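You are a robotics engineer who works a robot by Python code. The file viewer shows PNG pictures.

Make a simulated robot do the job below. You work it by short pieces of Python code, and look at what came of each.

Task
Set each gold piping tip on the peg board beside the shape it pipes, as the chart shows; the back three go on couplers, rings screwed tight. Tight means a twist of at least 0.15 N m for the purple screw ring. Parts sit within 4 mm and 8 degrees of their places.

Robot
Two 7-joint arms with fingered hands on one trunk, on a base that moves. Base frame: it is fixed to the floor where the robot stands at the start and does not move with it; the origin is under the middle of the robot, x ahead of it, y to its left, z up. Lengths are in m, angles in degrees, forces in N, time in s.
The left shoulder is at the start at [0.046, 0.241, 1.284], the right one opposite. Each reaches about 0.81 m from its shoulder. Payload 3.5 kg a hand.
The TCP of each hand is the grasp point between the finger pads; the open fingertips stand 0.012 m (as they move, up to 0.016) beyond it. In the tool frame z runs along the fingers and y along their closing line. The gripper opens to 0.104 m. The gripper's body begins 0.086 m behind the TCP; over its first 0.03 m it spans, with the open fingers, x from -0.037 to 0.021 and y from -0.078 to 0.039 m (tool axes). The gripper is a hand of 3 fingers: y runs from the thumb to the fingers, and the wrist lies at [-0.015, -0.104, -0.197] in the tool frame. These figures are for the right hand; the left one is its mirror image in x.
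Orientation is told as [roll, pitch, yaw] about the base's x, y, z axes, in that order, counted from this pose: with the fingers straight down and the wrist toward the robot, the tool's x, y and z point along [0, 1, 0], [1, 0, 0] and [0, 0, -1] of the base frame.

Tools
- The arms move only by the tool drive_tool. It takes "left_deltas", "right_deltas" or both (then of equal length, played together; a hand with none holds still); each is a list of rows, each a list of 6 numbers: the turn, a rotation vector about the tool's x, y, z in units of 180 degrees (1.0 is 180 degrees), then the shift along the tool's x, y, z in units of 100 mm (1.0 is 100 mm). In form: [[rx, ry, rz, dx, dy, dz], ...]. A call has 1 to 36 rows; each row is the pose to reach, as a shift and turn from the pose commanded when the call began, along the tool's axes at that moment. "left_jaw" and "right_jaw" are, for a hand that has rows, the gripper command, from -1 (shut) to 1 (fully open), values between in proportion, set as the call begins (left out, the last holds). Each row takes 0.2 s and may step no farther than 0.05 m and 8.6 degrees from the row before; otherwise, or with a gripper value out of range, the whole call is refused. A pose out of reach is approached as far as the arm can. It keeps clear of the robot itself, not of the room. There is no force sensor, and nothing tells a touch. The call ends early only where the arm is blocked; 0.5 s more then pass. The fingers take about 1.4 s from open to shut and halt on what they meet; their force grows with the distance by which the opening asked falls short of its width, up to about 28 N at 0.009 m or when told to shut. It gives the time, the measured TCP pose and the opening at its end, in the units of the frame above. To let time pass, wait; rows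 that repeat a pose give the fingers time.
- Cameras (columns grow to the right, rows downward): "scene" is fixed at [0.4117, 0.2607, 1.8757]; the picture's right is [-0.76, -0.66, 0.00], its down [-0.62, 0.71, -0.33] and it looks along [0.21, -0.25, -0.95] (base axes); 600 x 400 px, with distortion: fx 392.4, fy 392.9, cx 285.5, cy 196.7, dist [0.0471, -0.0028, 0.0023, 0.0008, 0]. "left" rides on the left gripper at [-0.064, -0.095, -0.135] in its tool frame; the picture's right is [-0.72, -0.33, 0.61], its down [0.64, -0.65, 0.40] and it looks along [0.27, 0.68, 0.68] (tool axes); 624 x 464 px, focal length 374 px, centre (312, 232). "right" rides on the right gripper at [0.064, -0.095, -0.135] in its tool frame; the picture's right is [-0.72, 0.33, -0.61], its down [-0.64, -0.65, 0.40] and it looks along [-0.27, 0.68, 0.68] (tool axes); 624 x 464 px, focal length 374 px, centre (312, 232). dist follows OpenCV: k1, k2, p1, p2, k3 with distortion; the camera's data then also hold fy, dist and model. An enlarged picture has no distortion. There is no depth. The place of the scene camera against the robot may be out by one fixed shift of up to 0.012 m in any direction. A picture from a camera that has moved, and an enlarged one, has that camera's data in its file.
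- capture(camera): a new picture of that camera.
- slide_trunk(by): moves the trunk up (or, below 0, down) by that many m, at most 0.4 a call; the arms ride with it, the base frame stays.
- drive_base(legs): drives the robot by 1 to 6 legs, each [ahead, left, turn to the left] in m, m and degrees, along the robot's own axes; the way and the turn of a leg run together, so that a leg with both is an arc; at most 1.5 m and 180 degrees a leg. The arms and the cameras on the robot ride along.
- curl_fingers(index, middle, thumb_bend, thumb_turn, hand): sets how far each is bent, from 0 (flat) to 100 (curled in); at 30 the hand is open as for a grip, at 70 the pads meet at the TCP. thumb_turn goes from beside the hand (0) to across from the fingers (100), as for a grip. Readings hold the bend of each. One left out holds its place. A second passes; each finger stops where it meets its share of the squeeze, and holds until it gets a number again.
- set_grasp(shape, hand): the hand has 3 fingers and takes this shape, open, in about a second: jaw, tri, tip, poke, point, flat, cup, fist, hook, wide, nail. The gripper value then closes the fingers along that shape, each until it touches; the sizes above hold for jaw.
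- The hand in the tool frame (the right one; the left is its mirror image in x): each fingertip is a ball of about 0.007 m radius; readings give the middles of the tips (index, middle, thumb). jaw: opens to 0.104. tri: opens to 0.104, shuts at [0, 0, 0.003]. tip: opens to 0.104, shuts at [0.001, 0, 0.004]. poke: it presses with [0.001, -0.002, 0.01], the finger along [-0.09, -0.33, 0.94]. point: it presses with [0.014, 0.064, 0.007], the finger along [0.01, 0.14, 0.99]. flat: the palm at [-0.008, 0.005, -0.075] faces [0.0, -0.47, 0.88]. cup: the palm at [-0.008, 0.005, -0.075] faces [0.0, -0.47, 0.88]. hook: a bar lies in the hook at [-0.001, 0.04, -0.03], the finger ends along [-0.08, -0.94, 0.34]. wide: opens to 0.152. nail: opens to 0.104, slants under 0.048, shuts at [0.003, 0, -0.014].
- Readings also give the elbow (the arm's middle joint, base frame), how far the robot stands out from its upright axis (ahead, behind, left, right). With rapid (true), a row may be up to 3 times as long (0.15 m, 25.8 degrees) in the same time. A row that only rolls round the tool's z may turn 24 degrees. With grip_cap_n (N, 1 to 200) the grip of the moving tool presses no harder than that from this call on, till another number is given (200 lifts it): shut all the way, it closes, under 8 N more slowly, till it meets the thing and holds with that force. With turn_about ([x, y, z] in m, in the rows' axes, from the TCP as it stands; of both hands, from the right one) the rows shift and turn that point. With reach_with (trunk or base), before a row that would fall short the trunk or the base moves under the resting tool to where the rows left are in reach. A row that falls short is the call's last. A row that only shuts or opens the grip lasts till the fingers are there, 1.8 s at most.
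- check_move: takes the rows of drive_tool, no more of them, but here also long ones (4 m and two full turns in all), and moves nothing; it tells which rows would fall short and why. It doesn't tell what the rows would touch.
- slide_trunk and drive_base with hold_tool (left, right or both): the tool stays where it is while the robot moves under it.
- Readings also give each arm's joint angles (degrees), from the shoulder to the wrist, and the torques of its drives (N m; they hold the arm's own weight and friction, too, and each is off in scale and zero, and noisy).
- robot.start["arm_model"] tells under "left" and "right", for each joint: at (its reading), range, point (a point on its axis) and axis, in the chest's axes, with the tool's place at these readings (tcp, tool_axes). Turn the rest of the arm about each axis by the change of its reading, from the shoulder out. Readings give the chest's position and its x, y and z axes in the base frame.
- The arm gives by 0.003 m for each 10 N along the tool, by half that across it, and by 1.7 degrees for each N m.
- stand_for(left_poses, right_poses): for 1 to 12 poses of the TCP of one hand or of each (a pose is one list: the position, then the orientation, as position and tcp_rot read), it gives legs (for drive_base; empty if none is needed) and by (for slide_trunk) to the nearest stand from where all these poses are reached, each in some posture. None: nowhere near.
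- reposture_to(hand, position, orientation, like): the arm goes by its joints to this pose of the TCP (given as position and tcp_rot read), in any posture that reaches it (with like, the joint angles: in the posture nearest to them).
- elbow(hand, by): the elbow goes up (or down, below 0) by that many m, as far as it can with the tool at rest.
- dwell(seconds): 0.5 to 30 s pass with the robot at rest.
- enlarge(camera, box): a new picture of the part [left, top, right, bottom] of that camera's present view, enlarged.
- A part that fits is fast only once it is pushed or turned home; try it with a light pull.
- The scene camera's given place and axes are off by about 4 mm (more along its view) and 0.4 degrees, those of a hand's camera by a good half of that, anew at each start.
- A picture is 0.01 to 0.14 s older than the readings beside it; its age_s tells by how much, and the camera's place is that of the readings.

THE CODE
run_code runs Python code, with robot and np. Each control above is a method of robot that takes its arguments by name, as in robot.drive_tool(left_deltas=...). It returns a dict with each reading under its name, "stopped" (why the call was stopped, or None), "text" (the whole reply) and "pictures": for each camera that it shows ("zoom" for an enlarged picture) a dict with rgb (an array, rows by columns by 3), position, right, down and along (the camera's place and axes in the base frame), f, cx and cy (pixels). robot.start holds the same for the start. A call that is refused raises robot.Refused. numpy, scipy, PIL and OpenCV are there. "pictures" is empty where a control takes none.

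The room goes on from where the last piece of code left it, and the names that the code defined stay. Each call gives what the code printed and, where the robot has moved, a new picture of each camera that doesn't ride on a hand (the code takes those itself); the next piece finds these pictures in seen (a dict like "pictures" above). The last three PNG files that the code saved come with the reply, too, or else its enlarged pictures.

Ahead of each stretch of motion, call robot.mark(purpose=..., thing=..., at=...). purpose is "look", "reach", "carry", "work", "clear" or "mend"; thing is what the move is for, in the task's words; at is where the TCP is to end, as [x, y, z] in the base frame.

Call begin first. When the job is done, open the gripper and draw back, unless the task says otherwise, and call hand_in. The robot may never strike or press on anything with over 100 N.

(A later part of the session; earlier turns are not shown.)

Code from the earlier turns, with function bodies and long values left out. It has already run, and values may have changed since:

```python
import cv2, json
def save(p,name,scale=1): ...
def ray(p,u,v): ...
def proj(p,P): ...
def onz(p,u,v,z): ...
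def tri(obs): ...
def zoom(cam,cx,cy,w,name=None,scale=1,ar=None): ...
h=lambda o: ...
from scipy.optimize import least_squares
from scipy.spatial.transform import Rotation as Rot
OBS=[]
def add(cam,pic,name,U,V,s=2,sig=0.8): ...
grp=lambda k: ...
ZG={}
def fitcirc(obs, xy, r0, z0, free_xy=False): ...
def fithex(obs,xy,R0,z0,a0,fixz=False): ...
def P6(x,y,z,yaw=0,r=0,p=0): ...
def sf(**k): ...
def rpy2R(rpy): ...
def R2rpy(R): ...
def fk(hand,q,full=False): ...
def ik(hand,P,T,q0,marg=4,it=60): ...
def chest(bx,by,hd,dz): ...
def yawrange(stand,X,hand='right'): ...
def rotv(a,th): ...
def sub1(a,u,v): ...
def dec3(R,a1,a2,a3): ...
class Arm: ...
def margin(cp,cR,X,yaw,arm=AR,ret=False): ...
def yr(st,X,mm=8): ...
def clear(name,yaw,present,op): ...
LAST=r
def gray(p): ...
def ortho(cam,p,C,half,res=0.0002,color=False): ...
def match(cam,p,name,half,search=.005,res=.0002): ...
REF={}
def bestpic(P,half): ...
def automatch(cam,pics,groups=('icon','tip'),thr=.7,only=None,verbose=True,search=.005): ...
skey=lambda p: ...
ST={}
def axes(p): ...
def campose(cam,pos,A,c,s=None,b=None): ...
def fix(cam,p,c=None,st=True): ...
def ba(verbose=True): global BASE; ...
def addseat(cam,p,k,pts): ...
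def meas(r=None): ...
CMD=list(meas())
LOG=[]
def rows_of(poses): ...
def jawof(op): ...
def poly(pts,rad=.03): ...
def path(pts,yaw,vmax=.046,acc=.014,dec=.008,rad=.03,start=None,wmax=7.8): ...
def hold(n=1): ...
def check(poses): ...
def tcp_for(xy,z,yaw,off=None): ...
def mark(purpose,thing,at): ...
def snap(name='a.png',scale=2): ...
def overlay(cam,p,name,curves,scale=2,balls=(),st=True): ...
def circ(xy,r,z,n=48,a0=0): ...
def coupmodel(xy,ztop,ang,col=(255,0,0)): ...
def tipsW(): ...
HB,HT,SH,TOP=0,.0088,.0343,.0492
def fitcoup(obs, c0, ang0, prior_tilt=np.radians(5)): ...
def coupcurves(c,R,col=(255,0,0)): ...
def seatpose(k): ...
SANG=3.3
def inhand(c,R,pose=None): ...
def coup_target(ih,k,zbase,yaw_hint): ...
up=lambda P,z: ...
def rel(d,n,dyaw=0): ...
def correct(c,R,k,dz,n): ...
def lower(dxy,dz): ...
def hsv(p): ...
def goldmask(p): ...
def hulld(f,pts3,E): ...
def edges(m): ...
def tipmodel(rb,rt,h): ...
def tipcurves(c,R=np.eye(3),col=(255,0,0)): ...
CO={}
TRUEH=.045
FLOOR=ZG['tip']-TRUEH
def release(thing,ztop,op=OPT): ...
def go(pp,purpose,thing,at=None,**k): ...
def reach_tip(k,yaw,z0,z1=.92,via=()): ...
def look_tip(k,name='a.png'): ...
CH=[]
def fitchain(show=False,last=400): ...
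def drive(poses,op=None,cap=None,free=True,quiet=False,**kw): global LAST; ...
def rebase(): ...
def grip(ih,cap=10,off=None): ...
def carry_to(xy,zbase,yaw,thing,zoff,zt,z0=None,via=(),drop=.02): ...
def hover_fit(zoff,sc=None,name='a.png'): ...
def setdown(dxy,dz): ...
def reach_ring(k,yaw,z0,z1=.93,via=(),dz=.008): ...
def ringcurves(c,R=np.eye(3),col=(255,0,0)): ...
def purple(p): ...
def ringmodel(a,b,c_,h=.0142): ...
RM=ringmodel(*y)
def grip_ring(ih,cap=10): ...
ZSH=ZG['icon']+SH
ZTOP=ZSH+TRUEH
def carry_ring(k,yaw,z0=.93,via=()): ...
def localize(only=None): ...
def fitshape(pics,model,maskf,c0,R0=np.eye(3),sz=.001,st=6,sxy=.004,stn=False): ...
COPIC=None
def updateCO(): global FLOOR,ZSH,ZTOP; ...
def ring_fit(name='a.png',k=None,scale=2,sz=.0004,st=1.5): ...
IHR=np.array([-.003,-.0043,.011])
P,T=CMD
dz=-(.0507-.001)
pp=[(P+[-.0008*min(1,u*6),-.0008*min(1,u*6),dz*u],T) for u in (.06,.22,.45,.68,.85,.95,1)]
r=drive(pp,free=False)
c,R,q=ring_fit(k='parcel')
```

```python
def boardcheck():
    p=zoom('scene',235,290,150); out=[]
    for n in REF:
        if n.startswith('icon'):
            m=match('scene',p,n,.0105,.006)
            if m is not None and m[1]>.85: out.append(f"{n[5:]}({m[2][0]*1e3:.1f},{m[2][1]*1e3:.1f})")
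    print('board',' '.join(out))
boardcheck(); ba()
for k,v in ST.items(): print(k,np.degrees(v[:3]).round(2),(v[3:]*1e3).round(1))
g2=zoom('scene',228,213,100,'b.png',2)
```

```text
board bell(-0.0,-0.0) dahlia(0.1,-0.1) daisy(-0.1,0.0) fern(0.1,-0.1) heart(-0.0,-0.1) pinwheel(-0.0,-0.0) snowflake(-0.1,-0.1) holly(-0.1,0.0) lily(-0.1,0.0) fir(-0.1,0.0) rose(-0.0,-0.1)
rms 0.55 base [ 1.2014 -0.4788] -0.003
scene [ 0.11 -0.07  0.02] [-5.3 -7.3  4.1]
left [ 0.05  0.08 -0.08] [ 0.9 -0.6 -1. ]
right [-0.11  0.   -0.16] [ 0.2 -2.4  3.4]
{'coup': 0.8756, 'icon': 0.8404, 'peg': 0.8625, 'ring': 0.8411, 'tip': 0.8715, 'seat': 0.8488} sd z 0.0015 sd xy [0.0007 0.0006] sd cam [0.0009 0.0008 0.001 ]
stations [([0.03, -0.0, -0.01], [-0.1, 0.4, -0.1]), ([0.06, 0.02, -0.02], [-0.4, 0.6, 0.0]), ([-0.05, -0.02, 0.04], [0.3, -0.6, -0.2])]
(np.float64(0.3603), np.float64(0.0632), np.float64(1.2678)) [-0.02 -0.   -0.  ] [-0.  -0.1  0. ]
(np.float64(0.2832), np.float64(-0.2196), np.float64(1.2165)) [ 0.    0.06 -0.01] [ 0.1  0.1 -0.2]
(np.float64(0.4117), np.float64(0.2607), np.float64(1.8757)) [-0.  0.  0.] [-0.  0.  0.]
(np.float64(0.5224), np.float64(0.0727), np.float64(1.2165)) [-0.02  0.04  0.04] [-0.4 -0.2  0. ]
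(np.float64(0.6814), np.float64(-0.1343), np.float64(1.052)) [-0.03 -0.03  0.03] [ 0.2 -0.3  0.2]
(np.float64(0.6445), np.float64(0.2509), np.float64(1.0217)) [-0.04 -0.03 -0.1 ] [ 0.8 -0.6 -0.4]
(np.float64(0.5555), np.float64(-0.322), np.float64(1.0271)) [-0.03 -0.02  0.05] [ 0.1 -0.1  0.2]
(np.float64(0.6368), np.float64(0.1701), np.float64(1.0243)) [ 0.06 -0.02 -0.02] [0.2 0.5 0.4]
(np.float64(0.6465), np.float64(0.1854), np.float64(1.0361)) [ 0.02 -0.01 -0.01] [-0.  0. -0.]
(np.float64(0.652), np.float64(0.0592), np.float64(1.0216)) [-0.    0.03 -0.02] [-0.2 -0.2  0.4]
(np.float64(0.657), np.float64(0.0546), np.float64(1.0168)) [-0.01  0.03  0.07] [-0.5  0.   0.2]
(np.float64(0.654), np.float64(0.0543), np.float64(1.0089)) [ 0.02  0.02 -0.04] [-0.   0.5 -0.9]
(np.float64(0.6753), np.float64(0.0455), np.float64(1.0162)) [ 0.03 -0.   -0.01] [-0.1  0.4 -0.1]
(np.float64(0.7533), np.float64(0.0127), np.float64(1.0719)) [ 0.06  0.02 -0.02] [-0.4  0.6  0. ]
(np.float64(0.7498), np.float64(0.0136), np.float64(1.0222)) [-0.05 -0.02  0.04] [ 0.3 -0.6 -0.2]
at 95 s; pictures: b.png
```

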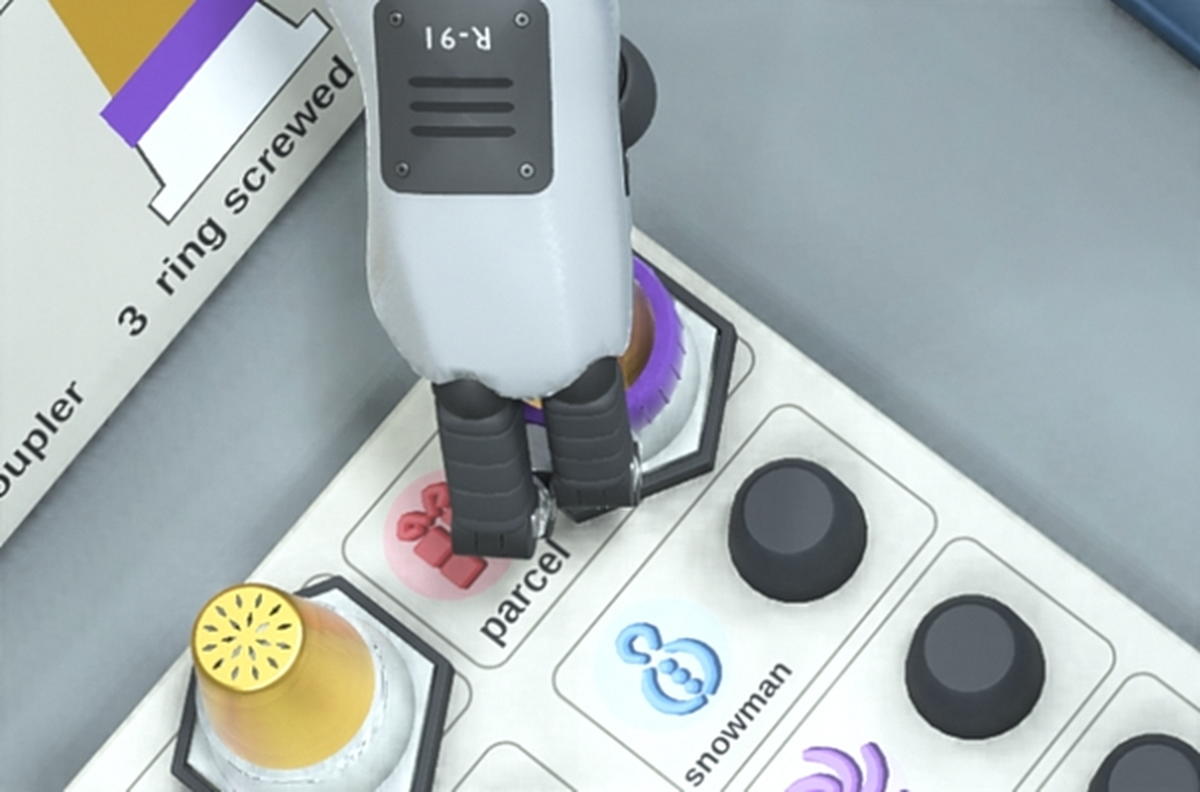

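```python
r_=robot.capture(camera='right'); print(r_['text']); p=r_['pictures']['right']; print(p['position'],p['right'],p['along'])
P,T=meas(); print(T.T@(p['position']-P),T.T@p['along'],T.T@p['right'])
seenk=set()
for o in OBS:
    if o[0]=='right' and skey(o[1]) not in seenk:
        seenk.add(skey(o[1])); p=o[1]
        best=min(LOG,key=lambda l:np.linalg.norm(meas(l[2])[0]+meas(l[2])[1]@[.064,-.095,-.135]-p['position'])); P,T=meas(best[2]); print(P,T.T@(p['position']-P)*1e3,T.T@p['along'])
```

```text
taken
[0.7498 0.0136 1.0222] [0.3439 0.7087 0.616 ] [-0.2284  0.6995 -0.6772]
[ 0.0659 -0.0939 -0.1353] [-0.2723  0.6848  0.676 ] [-0.7179  0.3233 -0.6166]
[ 0.5596 -0.3208  0.8566] [ 293.5344    9.6931 -360.4303] [-0.7322 -0.0404  0.6799]
[0.7444 0.1272 0.9224] [ 118.2674 -194.7944 -294.6473] [-0.1955  0.7054  0.6813]
[ 0.7844 -0.0856  0.9147] [  65.3283  -94.1541 -136.745 ] [-0.2697  0.684   0.6779]
[0.7312 0.3279 0.8851] [  66.6794  -94.5298 -136.8336] [-0.2671  0.6847  0.678 ]
[ 0.668  -0.3097  0.89  ] [  63.2943  -94.2155 -136.8255] [-0.2659  0.6838  0.6794]
[0.7366 0.2272 0.8881] [  65.2377  -94.8443 -136.0863] [-0.2712  0.6849  0.6762]
[0.7381 0.2304 0.8907] [  64.6533  -95.425  -135.1693] [-0.2696  0.6828  0.679 ]
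[0.7425 0.1305 0.8872] [  65.6029  -95.1074 -134.1199] [-0.2719  0.6845  0.6762]
[0.7448 0.1272 0.8801] [  64.059   -94.2127 -136.7   ] [-0.2688  0.6844  0.6777]
[0.7433 0.1289 0.8721] [  65.0384  -95.6069 -137.4162] [-0.2704  0.6825  0.679 ]
[0.7461 0.1288 0.8736] [  64.6462  -96.6871 -136.9627] [-0.2683  0.6851  0.6772]
[0.7419 0.1276 0.9361] [  64.5533  -95.8099 -135.7459] [-0.2691  0.6838  0.6782]
[0.7405 0.1277 0.8867] [  65.8915  -93.8505 -135.3364] [-0.2723  0.6848  0.676 ]
at 95 s; pictures: none, as the robot has not moved
```

```python
updateCO()
r=drive(rel([.0014,-.0008,-.004],3),free=False); print(r['right_fingertips'],r['right_joint torques'])
IHR=np.array([-.0022,-.0037,.011])
localize(); updateCO(); c,R,q=ring_fit(k='parcel',sz=.001)
```

```text
t=95.9 n=3 pos=[0.7427 0.1257 0.8833] rot=[-0.1, 0.1, 129.8] err=[0.5 0.5 1.4] [-0.  -0.1 -0.2] open=0.0366 q=[32.4, 42.1, -18.1, 69.3, 81.6, -84.7, -81.5]
[[0.0062, 0.0243, 0.0034], [-0.0113, 0.0256, 0.0039], [-0.0012, -0.0287, 0.0026]] [9.32, 6.07, 3.21, 2.66, 0.53, -0.02, 0.03]
right icon:daisy:0.96(-1.1,1.4) icon:heart:0.94(-1.1,1.2) icon:pinwheel:0.98(-1.0,1.4) icon:snowflake:0.96(-1.0,1.3)
  fit c [0.7449 0.1262 0.8714] tilt [-0.7  0.4] n [110] rms 0.15
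  in hand [-0.0021 -0.0005  0.0116] [ 0.3  0.2 -3.4]
at 96 s; pictures: scene, a.png
```

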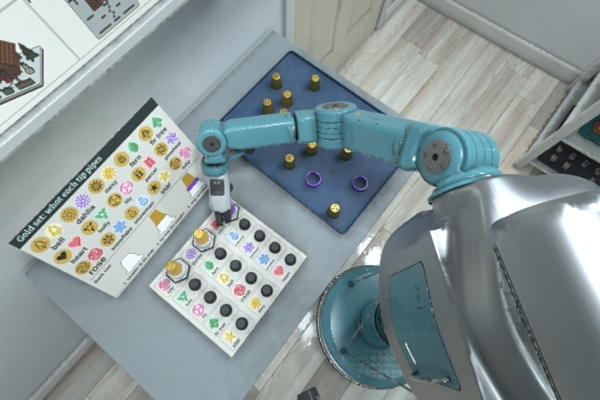

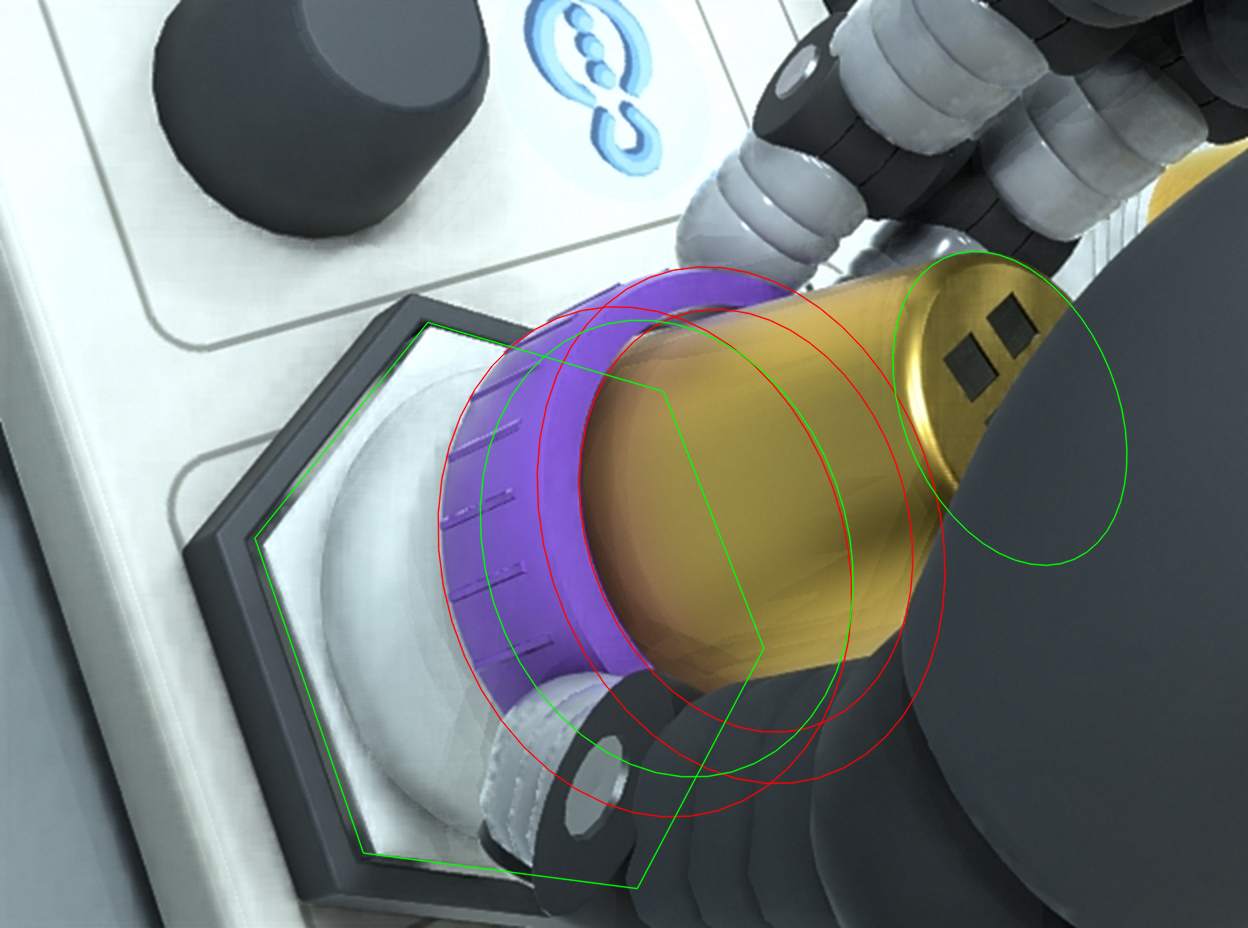

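```python
OR_=np.array([-.002,-.002,0])
def yaw_now(): return R2rpy(CMD[1])[2]
def turnrows(k,yaw1,dz=0,step=8.2,o=None):
    o=OR_ if o is None else o; y0=yaw_now(); P0,T0=CMD; dy=yaw1-y0
    n=max(2,int(np.ceil(abs(dy)/step+1.5))); w=np.minimum(1,np.minimum(np.arange(1,n+1)*.4,np.arange(n,0,-1)*.4)); 
    while (abs(dy)*w/w.sum()).max()>step+.2:
        n+=1; w=np.minimum(1,np.minimum(np.arange(1,n+1)*.4,np.arange(n,0,-1)*.4))
    U=np.cumsum(w)/w.sum(); e=(P0+T0@o)[:2]-CO[k][:2]; out=[]
    for u in U:
        T=rotv([0,0,1.],np.radians(dy*u))@T0
        out.append((np.r_[CO[k][:2]+e*(1-u)-(T@o)[:2],P0[2]+dz*u],T))
    return out
def ribs(q,c,R):
    # unwrap the ring's wall, angle in the base frame
    a=np.radians(np.arange(0,360,.25)); z=np.linspace(.002,.0115,24)
    X=np.stack([.0229*np.cos(a)[None]+0*z[:,None],.0229*np.sin(a)[None]+0*z[:,None],z[:,None]+0*a[None]],-1).reshape(-1,3)@R.T+c
    uv=proj(fix('right',q),X).reshape(len(z),len(a),2).astype(np.float32)-.5
    return cv2.remap(gray(q),uv[...,0],uv[...,1],cv2.INTER_LINEAR)
QS=[q]
pp=turnrows('parcel',50,-.0015)
r=go(pp,'work','purple screw ring',free=False); print(r['right_fingertips'],r['right_joint torques'])
localize(); updateCO(); c,R,q=ring_fit(k='parcel',sz=.001); QS.append(q)
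```

```text
t=99.0 n=12 pos=[0.7441 0.1306 0.8807] rot=[-0.1, 0.0, 50.1] err=[-0.2  1.8  0.3] [-0.1 -0.1  0.1] open=0.0375 q=[7.4, 34.7, -3.8, 104.9, 27.5, -67.1, 13.5]
[[0.0062, 0.0243, 0.0034], [-0.0113, 0.0256, 0.0039], [0.0006, -0.029, 0.0035]] [5.67, 5.79, 3.31, 3.39, -0.19, 0.24, -0.06]
right icon:snowman:0.98(0.2,-0.6)
  fit c [0.7449 0.1262 0.8696] tilt [1.7 2.4] n [111] rms 0.17
  in hand [-0.0037 -0.003   0.0112] [ 0.3  0.3 -5.4]
at 99 s; pictures: scene, a.png
```

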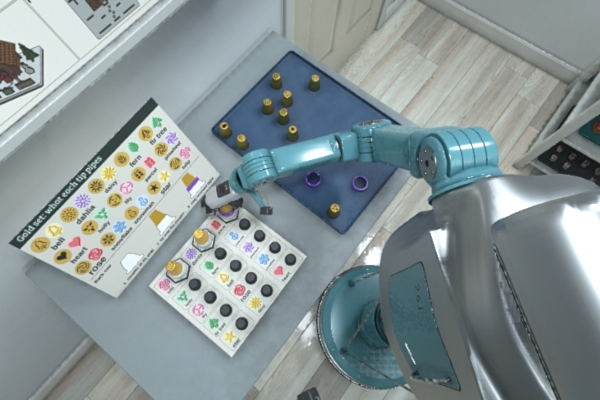

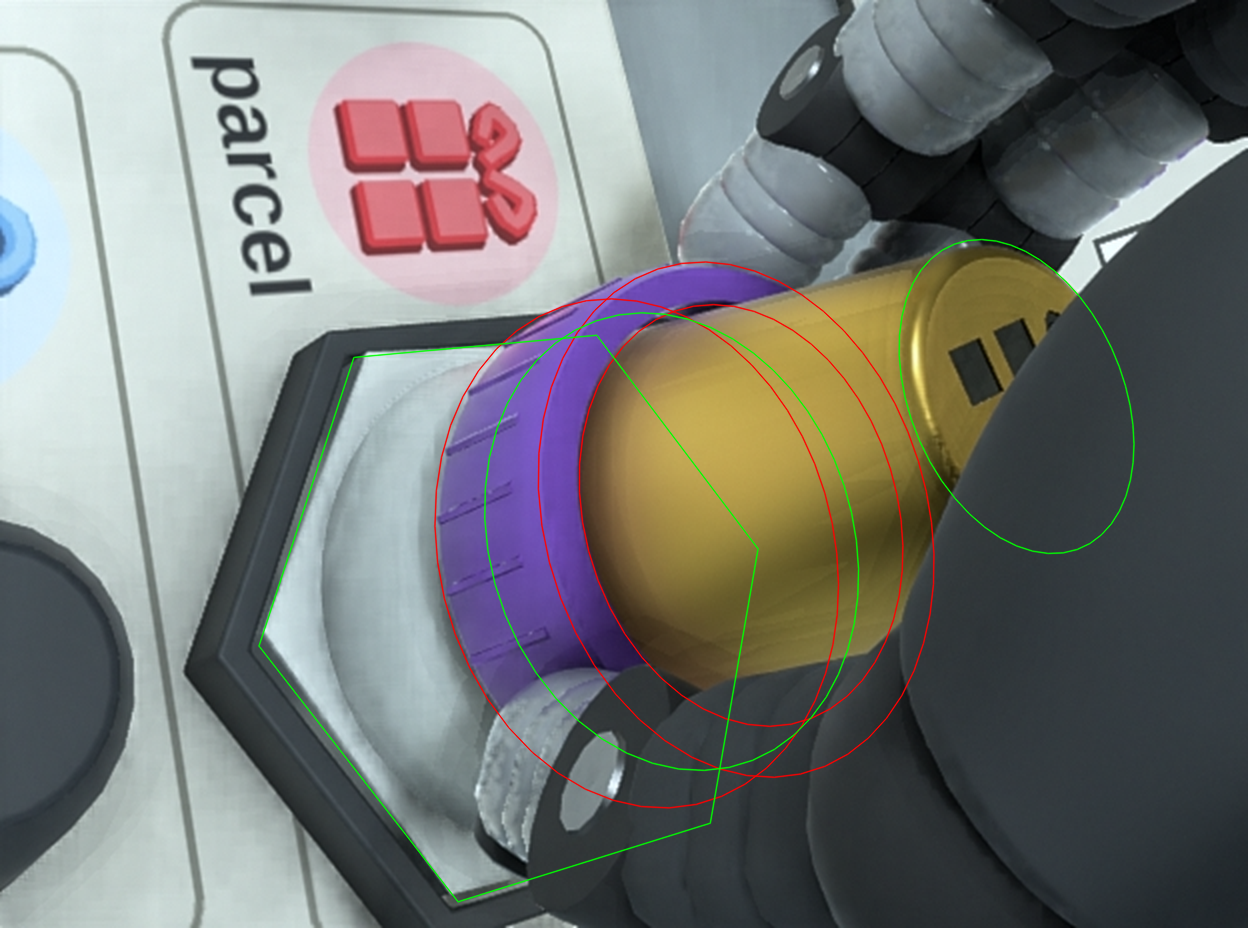

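```python
OR_=np.array([-.0022,-.0025,0])
pp=turnrows('parcel',-30,-.001)
r=go(pp,'work','purple screw ring',free=False); print(r['right_fingertips'],r['right_joint torques'])
localize(); updateCO(); c,R,q=ring_fit(k='parcel',sz=.001); QS.append(q)
g2=zoom('scene',228,213,100,'b.png',2)
```

```text
t=101.7 n=12 pos=[0.7472 0.1276 0.8812] rot=[0.3, -0.3, -29.9] err=[-0.6  1.   1.8] [ 0.1 -0.4  0.1] open=0.0367 q=[22.2, 7.9, -4.6, 92.8, -28.9, -103.4, 74.8]
[[0.0062, 0.0243, 0.0034], [-0.0113, 0.0256, 0.0039], [0.0006, -0.029, 0.0035]] [7.39, 1.0, 0.62, 3.44, -0.17, -0.5, -0.02]
right icon:parcel:0.95(0.8,0.7)
  fit c [0.7447 0.1261 0.8697] tilt [ 2.4 -0.6] n [109] rms 0.14
  in hand [-0.0022 -0.0014  0.0115] [-0.2  0.2 -5.1]
at 102 s; pictures: scene, a.png, b.png
```

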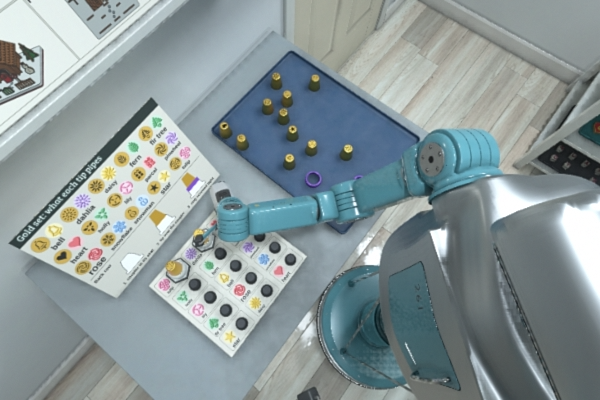

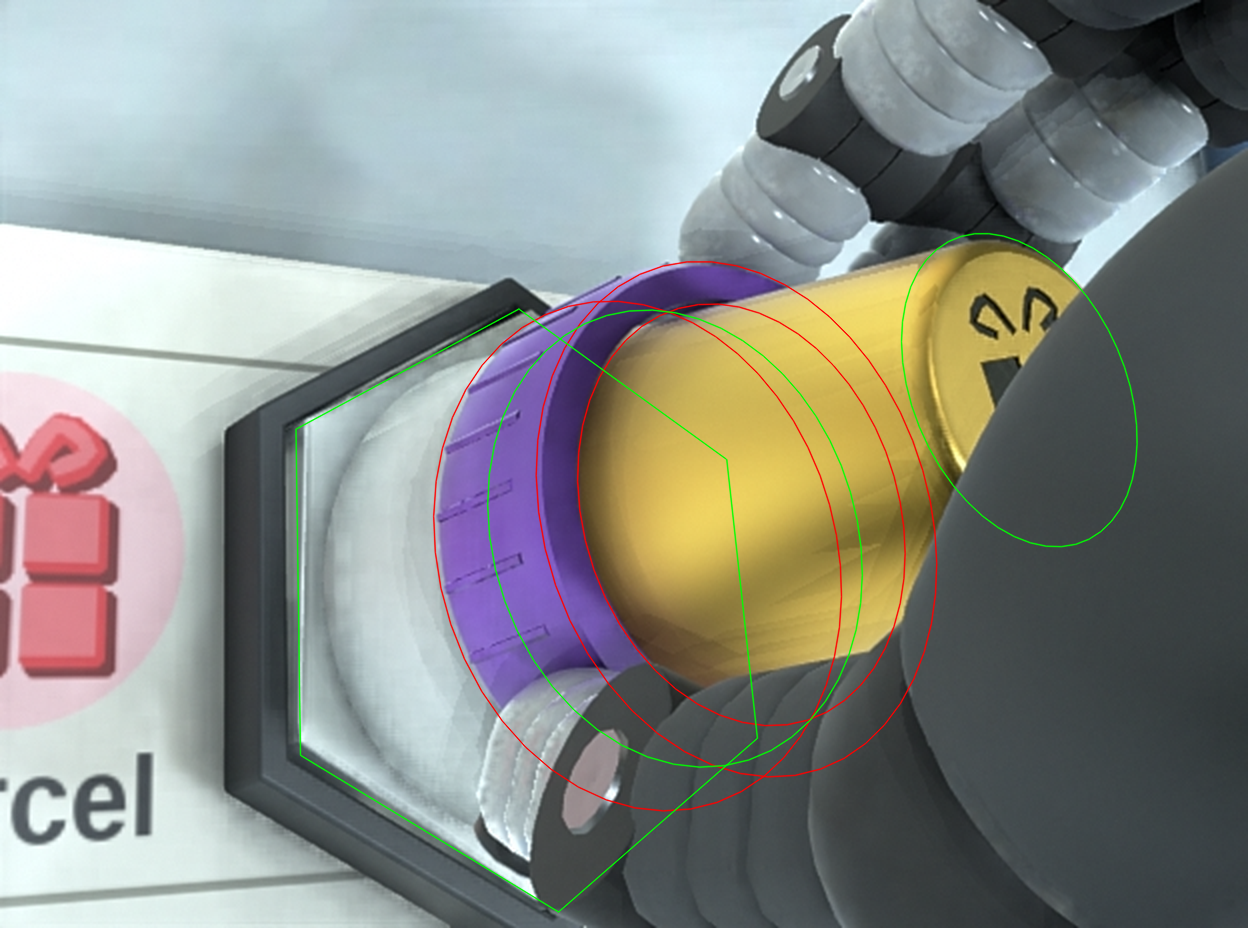

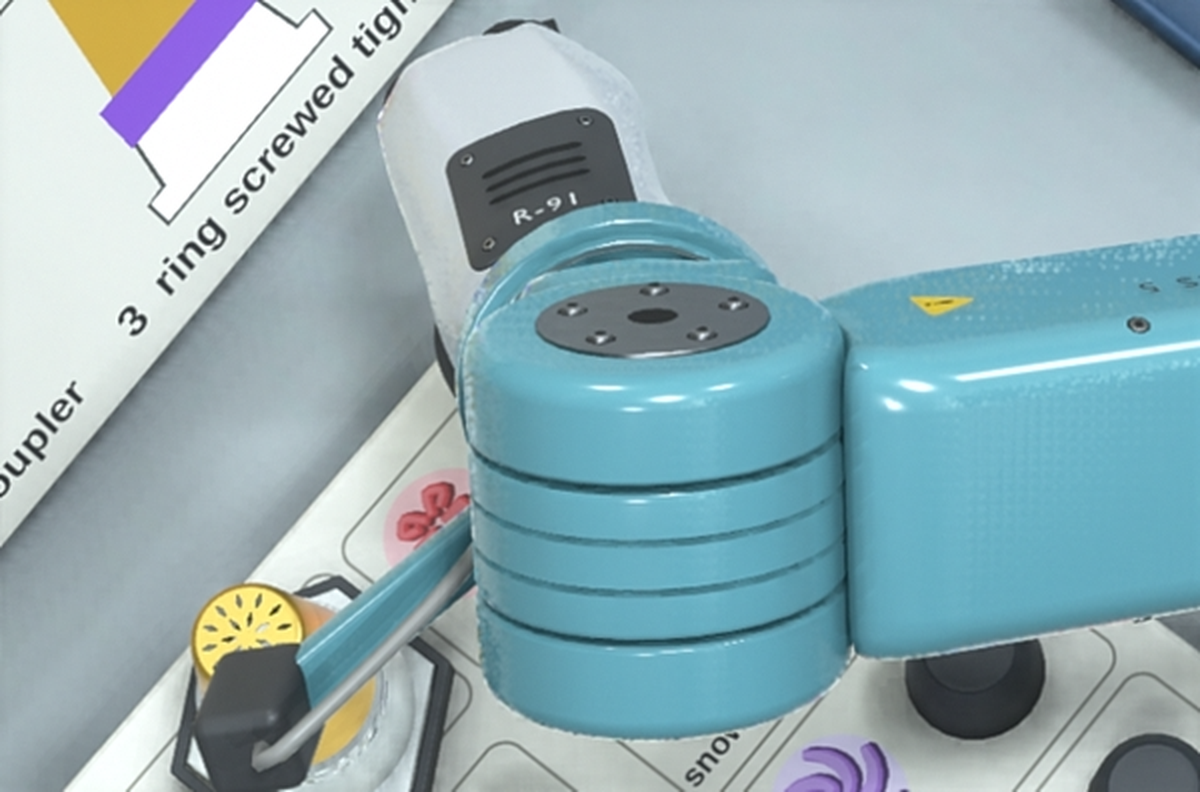

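```python
def rows_of(poses,o=None):
    P0,R0_=CMD; o=np.zeros(3) if o is None else np.array(o)
    return [[round(float(v),7) for v in np.r_[Rot.from_matrix(R0_.T@R).as_rotvec()/np.pi,R0_.T@(P+R@o-P0-R0_@o)*10]] for P,R in poses]
def drive(poses,op=None,cap=None,free=True,quiet=False,about=None,**kw):
    global LAST
    a=dict(right_deltas=rows_of(poses,about),**kw)
    if about is not None: a['turn_about']=[float(v) for v in about]
    if op is not None: a['right_jaw']=jawof(op)
    if cap is not None: a['grip_cap_n']=float(cap)
    tp,tR=poses[-1]; dp,dR=CMD[1].T@(tp-CMD[0]),CMD[1].T@tR
    r=robot.drive_tool(**a); LAST=r; P,R=meas(); LOG.append((tp.copy(),tR.copy(),r))
    e=P-tp; er=Rot.from_matrix(R@tR.T).as_rotvec()
    if not quiet: print(f"t={r['t']} n={len(poses)} pos={P} rot={r['right_tcp_rot']} err={(e*1e3).round(1)} {np.degrees(er).round(1)} open={r['right_opening']} q={r['right_joint angles']}")
    if r['stopped']:
        print('STOPPED',r['stopped'],r['text']); rebase(); raise RuntimeError('stopped')
    cp_,cR_=CH[-1][:2]; CH.append((cp_+cR_@dp,cR_@dR,P,R,free))
    CMD[:]=fitchain() if free else [tp.copy(),tR.copy()]
    return r
def rollrows(yaw1,step=14):
    dy=yaw1-yaw_now(); P0,T0=CMD; n=2
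    while True:
        w=np.minimum(1,np.minimum(np.arange(1,n+1)*.34,np.arange(n,0,-1)*.34))
        if (abs(dy)*w/w.sum()).max()<=step: break
        n+=1
    return [(P0+T0@OR_-T0@rotv([0,0,1.],-np.radians(dy*u))@OR_,T0@rotv([0,0,1.],-np.radians(dy*u))) for u in np.cumsum(w)/w.sum()]
def swing_back(k,yaw):
    mark('work','purple screw ring',CMD[0])
    drive(hold(),op=.057,free=False)
    pp=rollrows(yaw); c_=check(pp); assert c_.startswith('every'),c_
    try: return drive(pp,about=OR_,free=False)
    except robot.Refused as e:
        print('refused',e); return drive(turnrows(k,yaw),free=False)
r=swing_back('parcel',130); print(r['right_joint torques'])
c,R,q=ring_fit(k='parcel',sz=.001); QS.append(q)
```

```text
t=103.0 n=1 pos=[0.748  0.1269 0.8799] rot=[0.1, -0.1, -29.9] err=[0.2 0.3 0.5] [ 0.  -0.1  0.1] open=0.0569 q=[22.1, 7.8, -4.5, 92.6, -28.8, -103.4, 74.8]
t=106.2 n=14 pos=[0.7403 0.1251 0.8803] rot=[-0.3, -0.2, 130.1] err=[-0.9 -1.3  0.9] [ 0.3 -0.1  0.1] open=0.0571 q=[33.9, 44.4, -23.4, 68.7, 85.8, -81.6, -81.8]
[10.36, 6.03, 3.56, 2.67, 0.68, -0.04, 0.02]
  fit c [0.7459 0.1265 0.8684] tilt [-0.5  0.4] n [118] rms 0.2
  in hand [-0.0052 -0.0026  0.0119] [ 1.1  0.6 -6.4]
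at 106 s; pictures: scene, a.png
```

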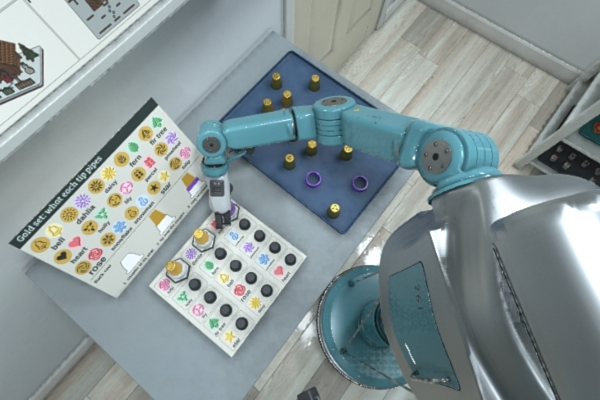

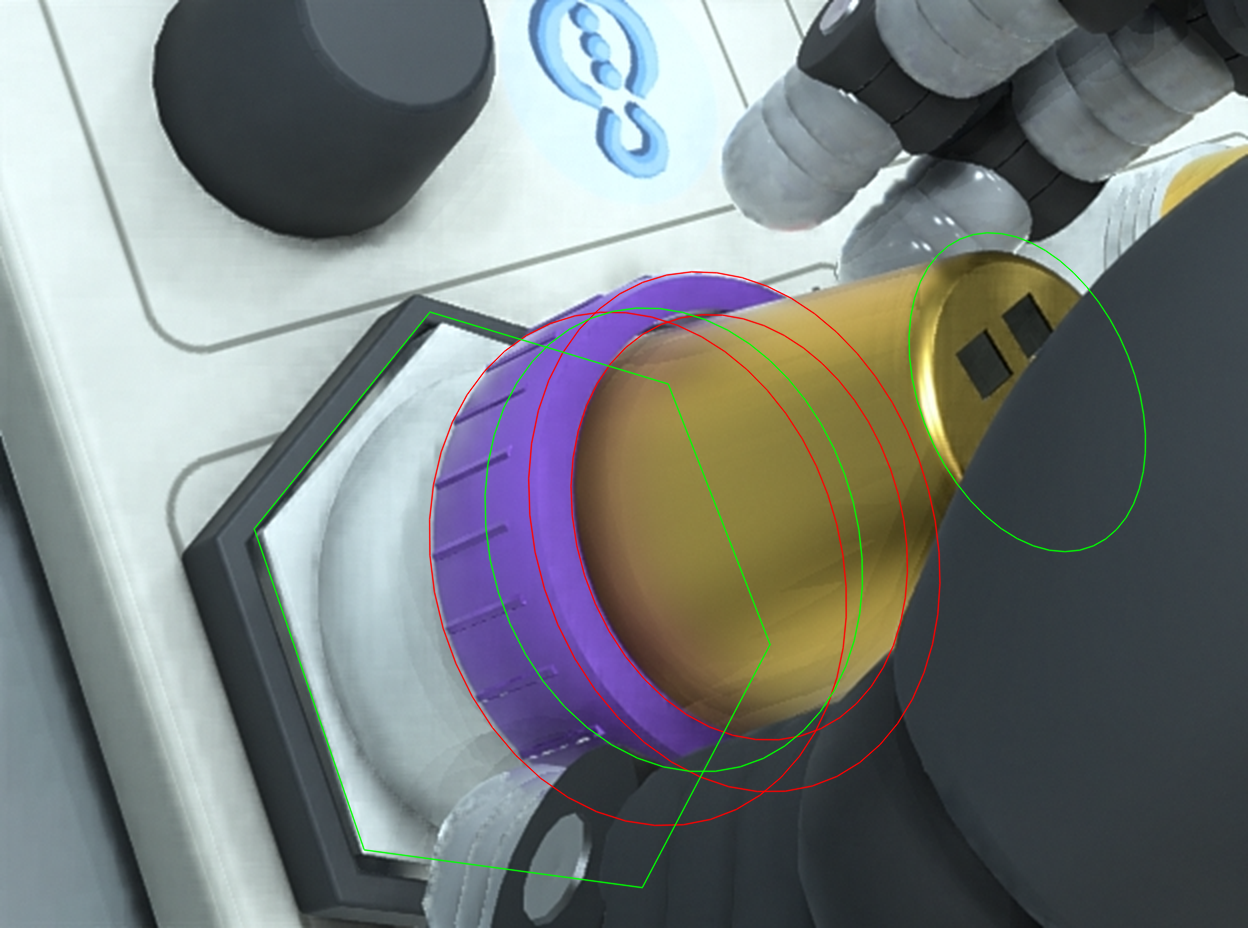

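```python
def ribphase(q):
    # rib angle in the hand camera's own frame (period 15 deg), using the fitted ring pose
    pass
def stroke(k,yaw,dz,name='a.png',cap=None,scale=2):
    pp=turnrows(k,yaw,dz)
    r=go(pp,'work','purple screw ring',free=False,cap=cap); print('  ',r['right_fingertips'],r['right_joint torques'])
    q=zoom('right',280,310,240,name,scale); QS.append(q); return q
def side(qs,name,box=(170,100,600,400),s=1.5):
    ims=[q['rgb'][box[1]:box[3],box[0]:box[2]] for q in qs]; save(np.concatenate(ims,1),name,s)
r=drive(hold(),op=0,cap=12,free=False); print(r['right_fingertips'],r['right_joint torques'])
qa=zoom('right',280,310,240)
qb=stroke('parcel',50,-.0008,None); side([qa,qb],'a.png')
```

```text
t=107.5 n=1 pos=[0.7413 0.127  0.8804] rot=[-0.3, -0.2, 130.0] err=[0.1 0.6 1. ] [ 0.3 -0.1 -0. ] open=0.0384 q=[33.9, 44.4, -23.4, 68.8, 85.8, -81.6, -81.7]
[[0.0059, 0.0214, 0.0041], [-0.0114, 0.022, 0.0039], [0.0004, -0.0341, 0.0027]] [9.88, 7.45, 3.55, 2.45, 0.3, 0.0, 0.05]
t=110.2 n=12 pos=[0.7464 0.1301 0.8807] rot=[0.1, -0.5, 50.0] err=[1.6 0.8 2.1] [ 0.4 -0.2  0. ] open=0.0346 q=[8.0, 39.8, -8.4, 104.4, 29.4, -63.6, 18.5]
   [[0.0054, 0.0195, 0.0039], [-0.0113, 0.0209, 0.0048], [-0.0003, -0.0319, 0.0031]] [5.11, 6.36, 3.22, 3.48, -0.14, -0.26, 0.05]
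at 110 s; pictures: scene, a.png
```

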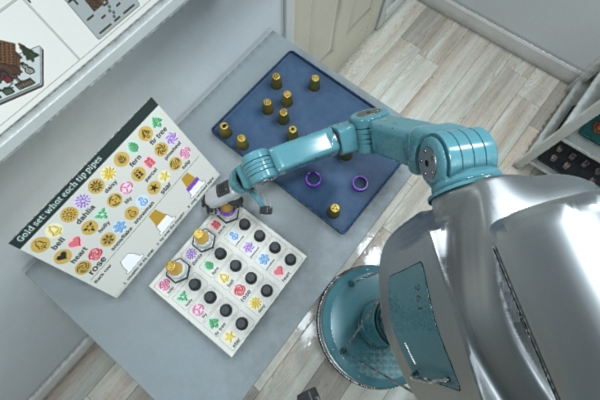

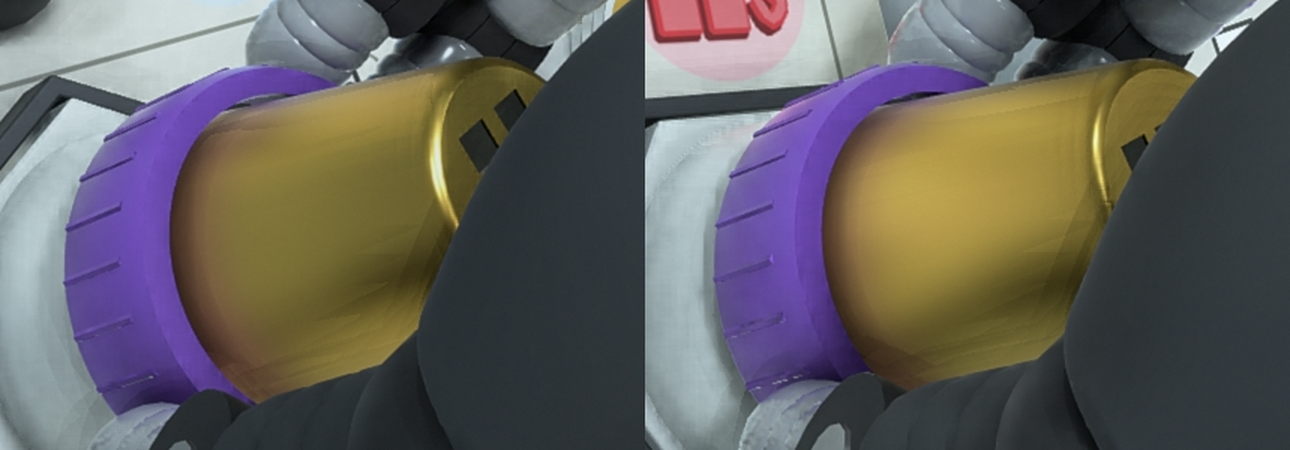

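```python
qc=stroke('parcel',-30,-.0005,'b.png'); side([qa,qb,qc],'a.png',s=1)
```

```text
t=112.9 n=12 pos=[0.7494 0.1257 0.8779] rot=[0.1, -0.1, -29.9] err=[ 1.3 -0.9 -0.2] [ 0.  -0.1  0.1] open=0.0343 q=[22.2, 9.5, -5.8, 92.6, -26.9, -103.8, 76.1]
   [[0.0054, 0.0195, 0.0039], [-0.0113, 0.0209, 0.0048], [-0.0003, -0.0319, 0.0031]] [8.64, 0.33, 0.28, 4.25, 0.09, -0.15, 0.03]
at 113 s; pictures: scene, b.png, a.png
```

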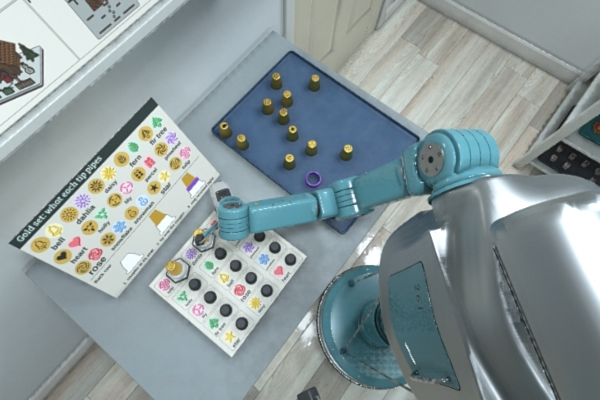

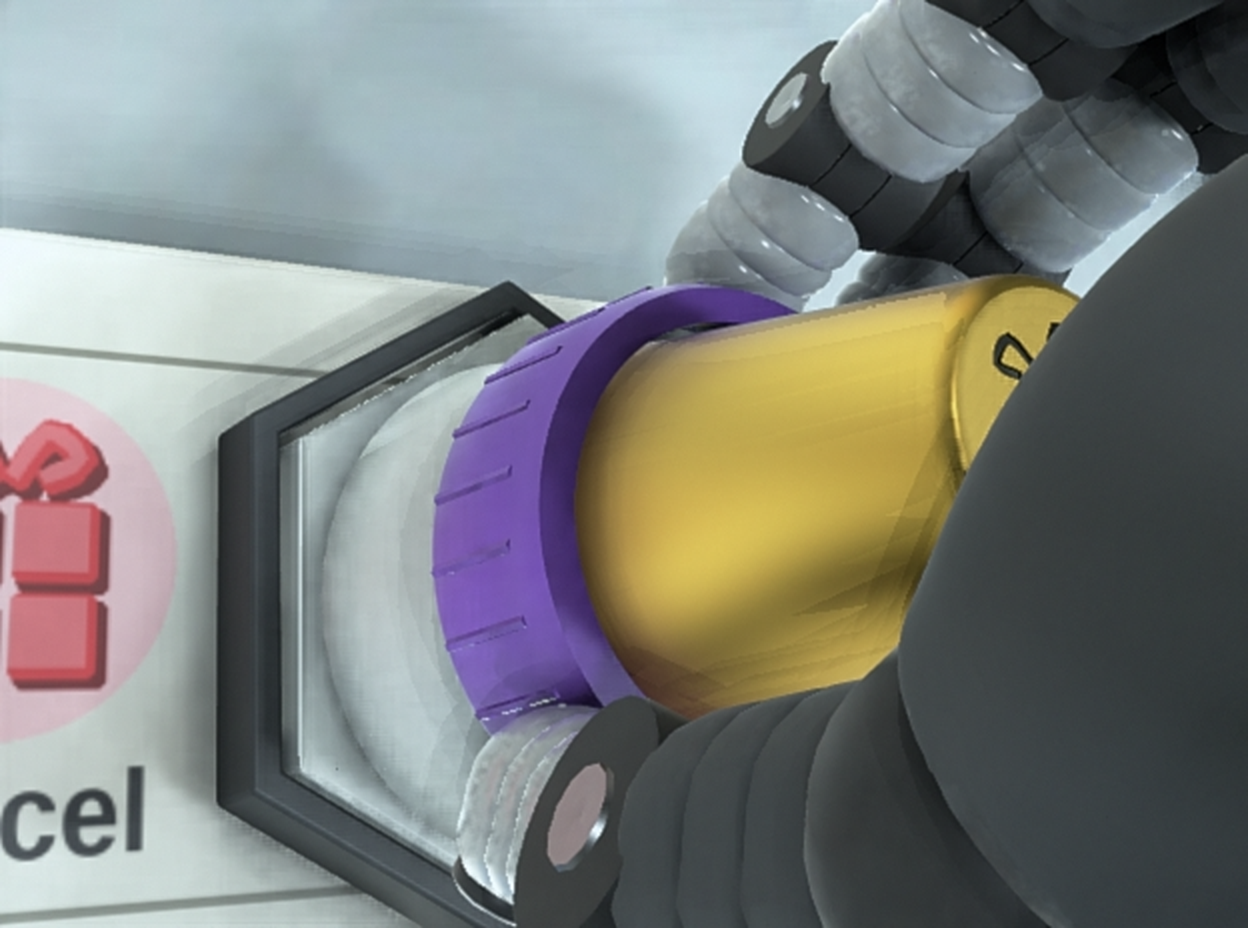

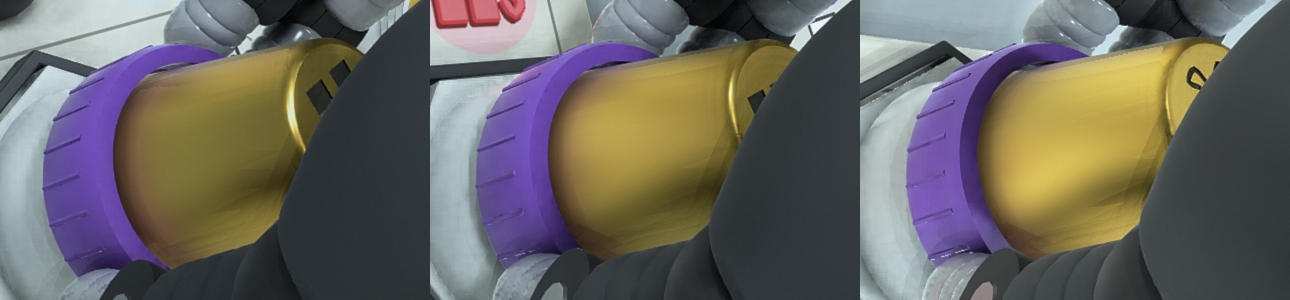

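```python
CAMR=np.mean([np.stack([meas(l[2])[1].T@p[k] for k in('right','down','along')],1) for l,p in [(LOG[-1],QS[-1])]],0)
CAMR=np.array([[-.7185,-.6415,-.2695],[.3262,-.6525,.6843],[-.6143,.4035,.6776]]); U,_,Vt=np.linalg.svd(CAMR); CAMR=U@Vt
CAMP=np.array([.0645,-.095,-.1355])
def camtool(q):
    T=axes(q)@CAMR.T; return q['position']-T@CAMP,T
def ring_inhand(q,z=.011):
    P,T=camtool(q); c,R=fitshape([('right',q)],RM,purple,P+T@np.array([-.002,-.004,z]),sz=.0003,st=1); return T.T@(c-P)
for q in QS+[qa]: print(ring_inhand(q)*1e3, R2rpy(camtool(q)[1]))
```

```text
fit c [0.7449 0.1267 0.8722] tilt [-0.6  0.2] n [110] rms 0.16
[-3.1776 -3.057  11.0729] [ -0.1459   0.0256 129.8047]
  fit c [0.7446 0.1251 0.8707] tilt [0.3 2.2] n [110] rms 0.19
[-2.3986 -3.0742 11.0542] [ 0.0357 -0.1297 49.9934]
  fit c [0.7447 0.1267 0.8703] tilt [ 2.2 -0.1] n [109] rms 0.15
[-2.362  -3.0759 11.0697] [  0.3412  -0.2749 -29.8812]
  fit c [0.746  0.1264 0.8685] tilt [-0.3  0.2] n [117] rms 0.19
[-2.8001 -4.0345 11.0594] [ -0.2031  -0.2871 130.0057]
  fit c [0.7451 0.1249 0.8691] tilt [1.1 0.6] n [111] rms 0.22
[-3.0275 -4.9916 10.9849] [ 0.289  -0.4905 50.1073]
  fit c [0.743  0.1251 0.8672] tilt [ 0.6 -0.7] n [108] rms 0.17
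[-3.1494 -5.001  11.0201] [  0.3193  -0.0713 -29.802 ]
  fit c [0.746  0.1247 0.8686] tilt [0.1 0.7] n [114] rms 0.17
[-2.9497 -5.5951 10.9803] [ -0.0925  -0.2558 129.9855]
at 113 s; pictures: none, as the robot has not moved
```

```python
def swing_back(k,yaw,OP=.056):
    global OR_
    mark('work','purple screw ring',CMD[0]); keep=OR_.copy()
    drive(hold(),op=OP,free=False,quiet=True)
    OR_=CMD[1].T@np.r_[CO[k][:2]-CMD[0][:2],0]; OR_[2]=0
    pp=rollrows(yaw); about=OR_.copy(); OR_=keep; c_=check(pp); assert c_.startswith('every'),c_
    return drive(pp,about=about,free=False)
def regrip(k,z,cap=12):
    g=np.r_[CO[k][:2]-(CMD[1]@OR_)[:2],z]
    pp=[(g,CMD[1])]*2 if np.linalg.norm(g-CMD[0])>.0008 else hold()
    r=drive(pp,op=0,cap=cap,free=False); print('  ',r['right_fingertips'],r['right_joint torques'])
    if r['right_opening']>.043: r=drive(hold(),free=False,op=0)
    q=zoom('right',280,310,240); return q
r=swing_back('parcel',130)
OR_=np.array([-.003,-.0048,0])
qa=regrip('parcel',CMD[0][2]-.0012); print(ring_inhand(qa))
qb=stroke('parcel',50,-.0009,'b.png'); side([qa,qb],'a.png')
```

```text
t=117.9 n=14 pos=[0.7425 0.127  0.8785] rot=[-0.2, 0.1, 130.0] err=[0.9 0.6 0.4] [ 0.  -0.2  0. ] open=0.0565 q=[34.7, 45.0, -25.5, 68.1, 86.8, -80.4, -81.8]
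t=118.8 n=2 pos=[0.7408 0.1287 0.8755] rot=[-0.2, 0.1, 129.9] err=[ 1.3  1.  -1.4] [ 0.  -0.2 -0.1] open=0.0437 q=[34.4, 44.9, -25.6, 68.4, 86.6, -80.1, -81.6]
   [[0.0056, 0.0242, 0.0034], [-0.0113, 0.0259, 0.004], [0.0005, -0.0339, 0.0024]] [10.56, 5.92, 3.54, 3.0, 0.66, 0.08, 0.07]
t=119.5 n=1 pos=[0.7408 0.129  0.8757] rot=[-0.2, 0.1, 129.9] err=[ 1.3  1.3 -1.2] [ 0.  -0.2 -0.1] open=0.0396 q=[34.5, 44.9, -25.6, 68.4, 86.7, -80.1, -81.6]
  fit c [0.746  0.1268 0.866 ] tilt [0.2 0.9] n [116] rms 0.18
[-0.0028 -0.0045  0.011 ]
t=122.3 n=12 pos=[0.7451 0.1315 0.8771] rot=[0.2, -0.2, 50.1] err=[-0.6 -0.   1.1] [0.3 0.  0.1] open=0.0359 q=[9.3, 41.9, -11.9, 103.5, 29.8, -62.1, 21.3]
   [[0.0061, 0.0202, 0.0034], [-0.0106, 0.0207, 0.0035], [-0.0009, -0.0327, 0.0028]] [6.7, 6.09, 3.88, 4.05, -0.12, 0.45, 0.11]
at 122 s; pictures: scene, b.png, a.png
```

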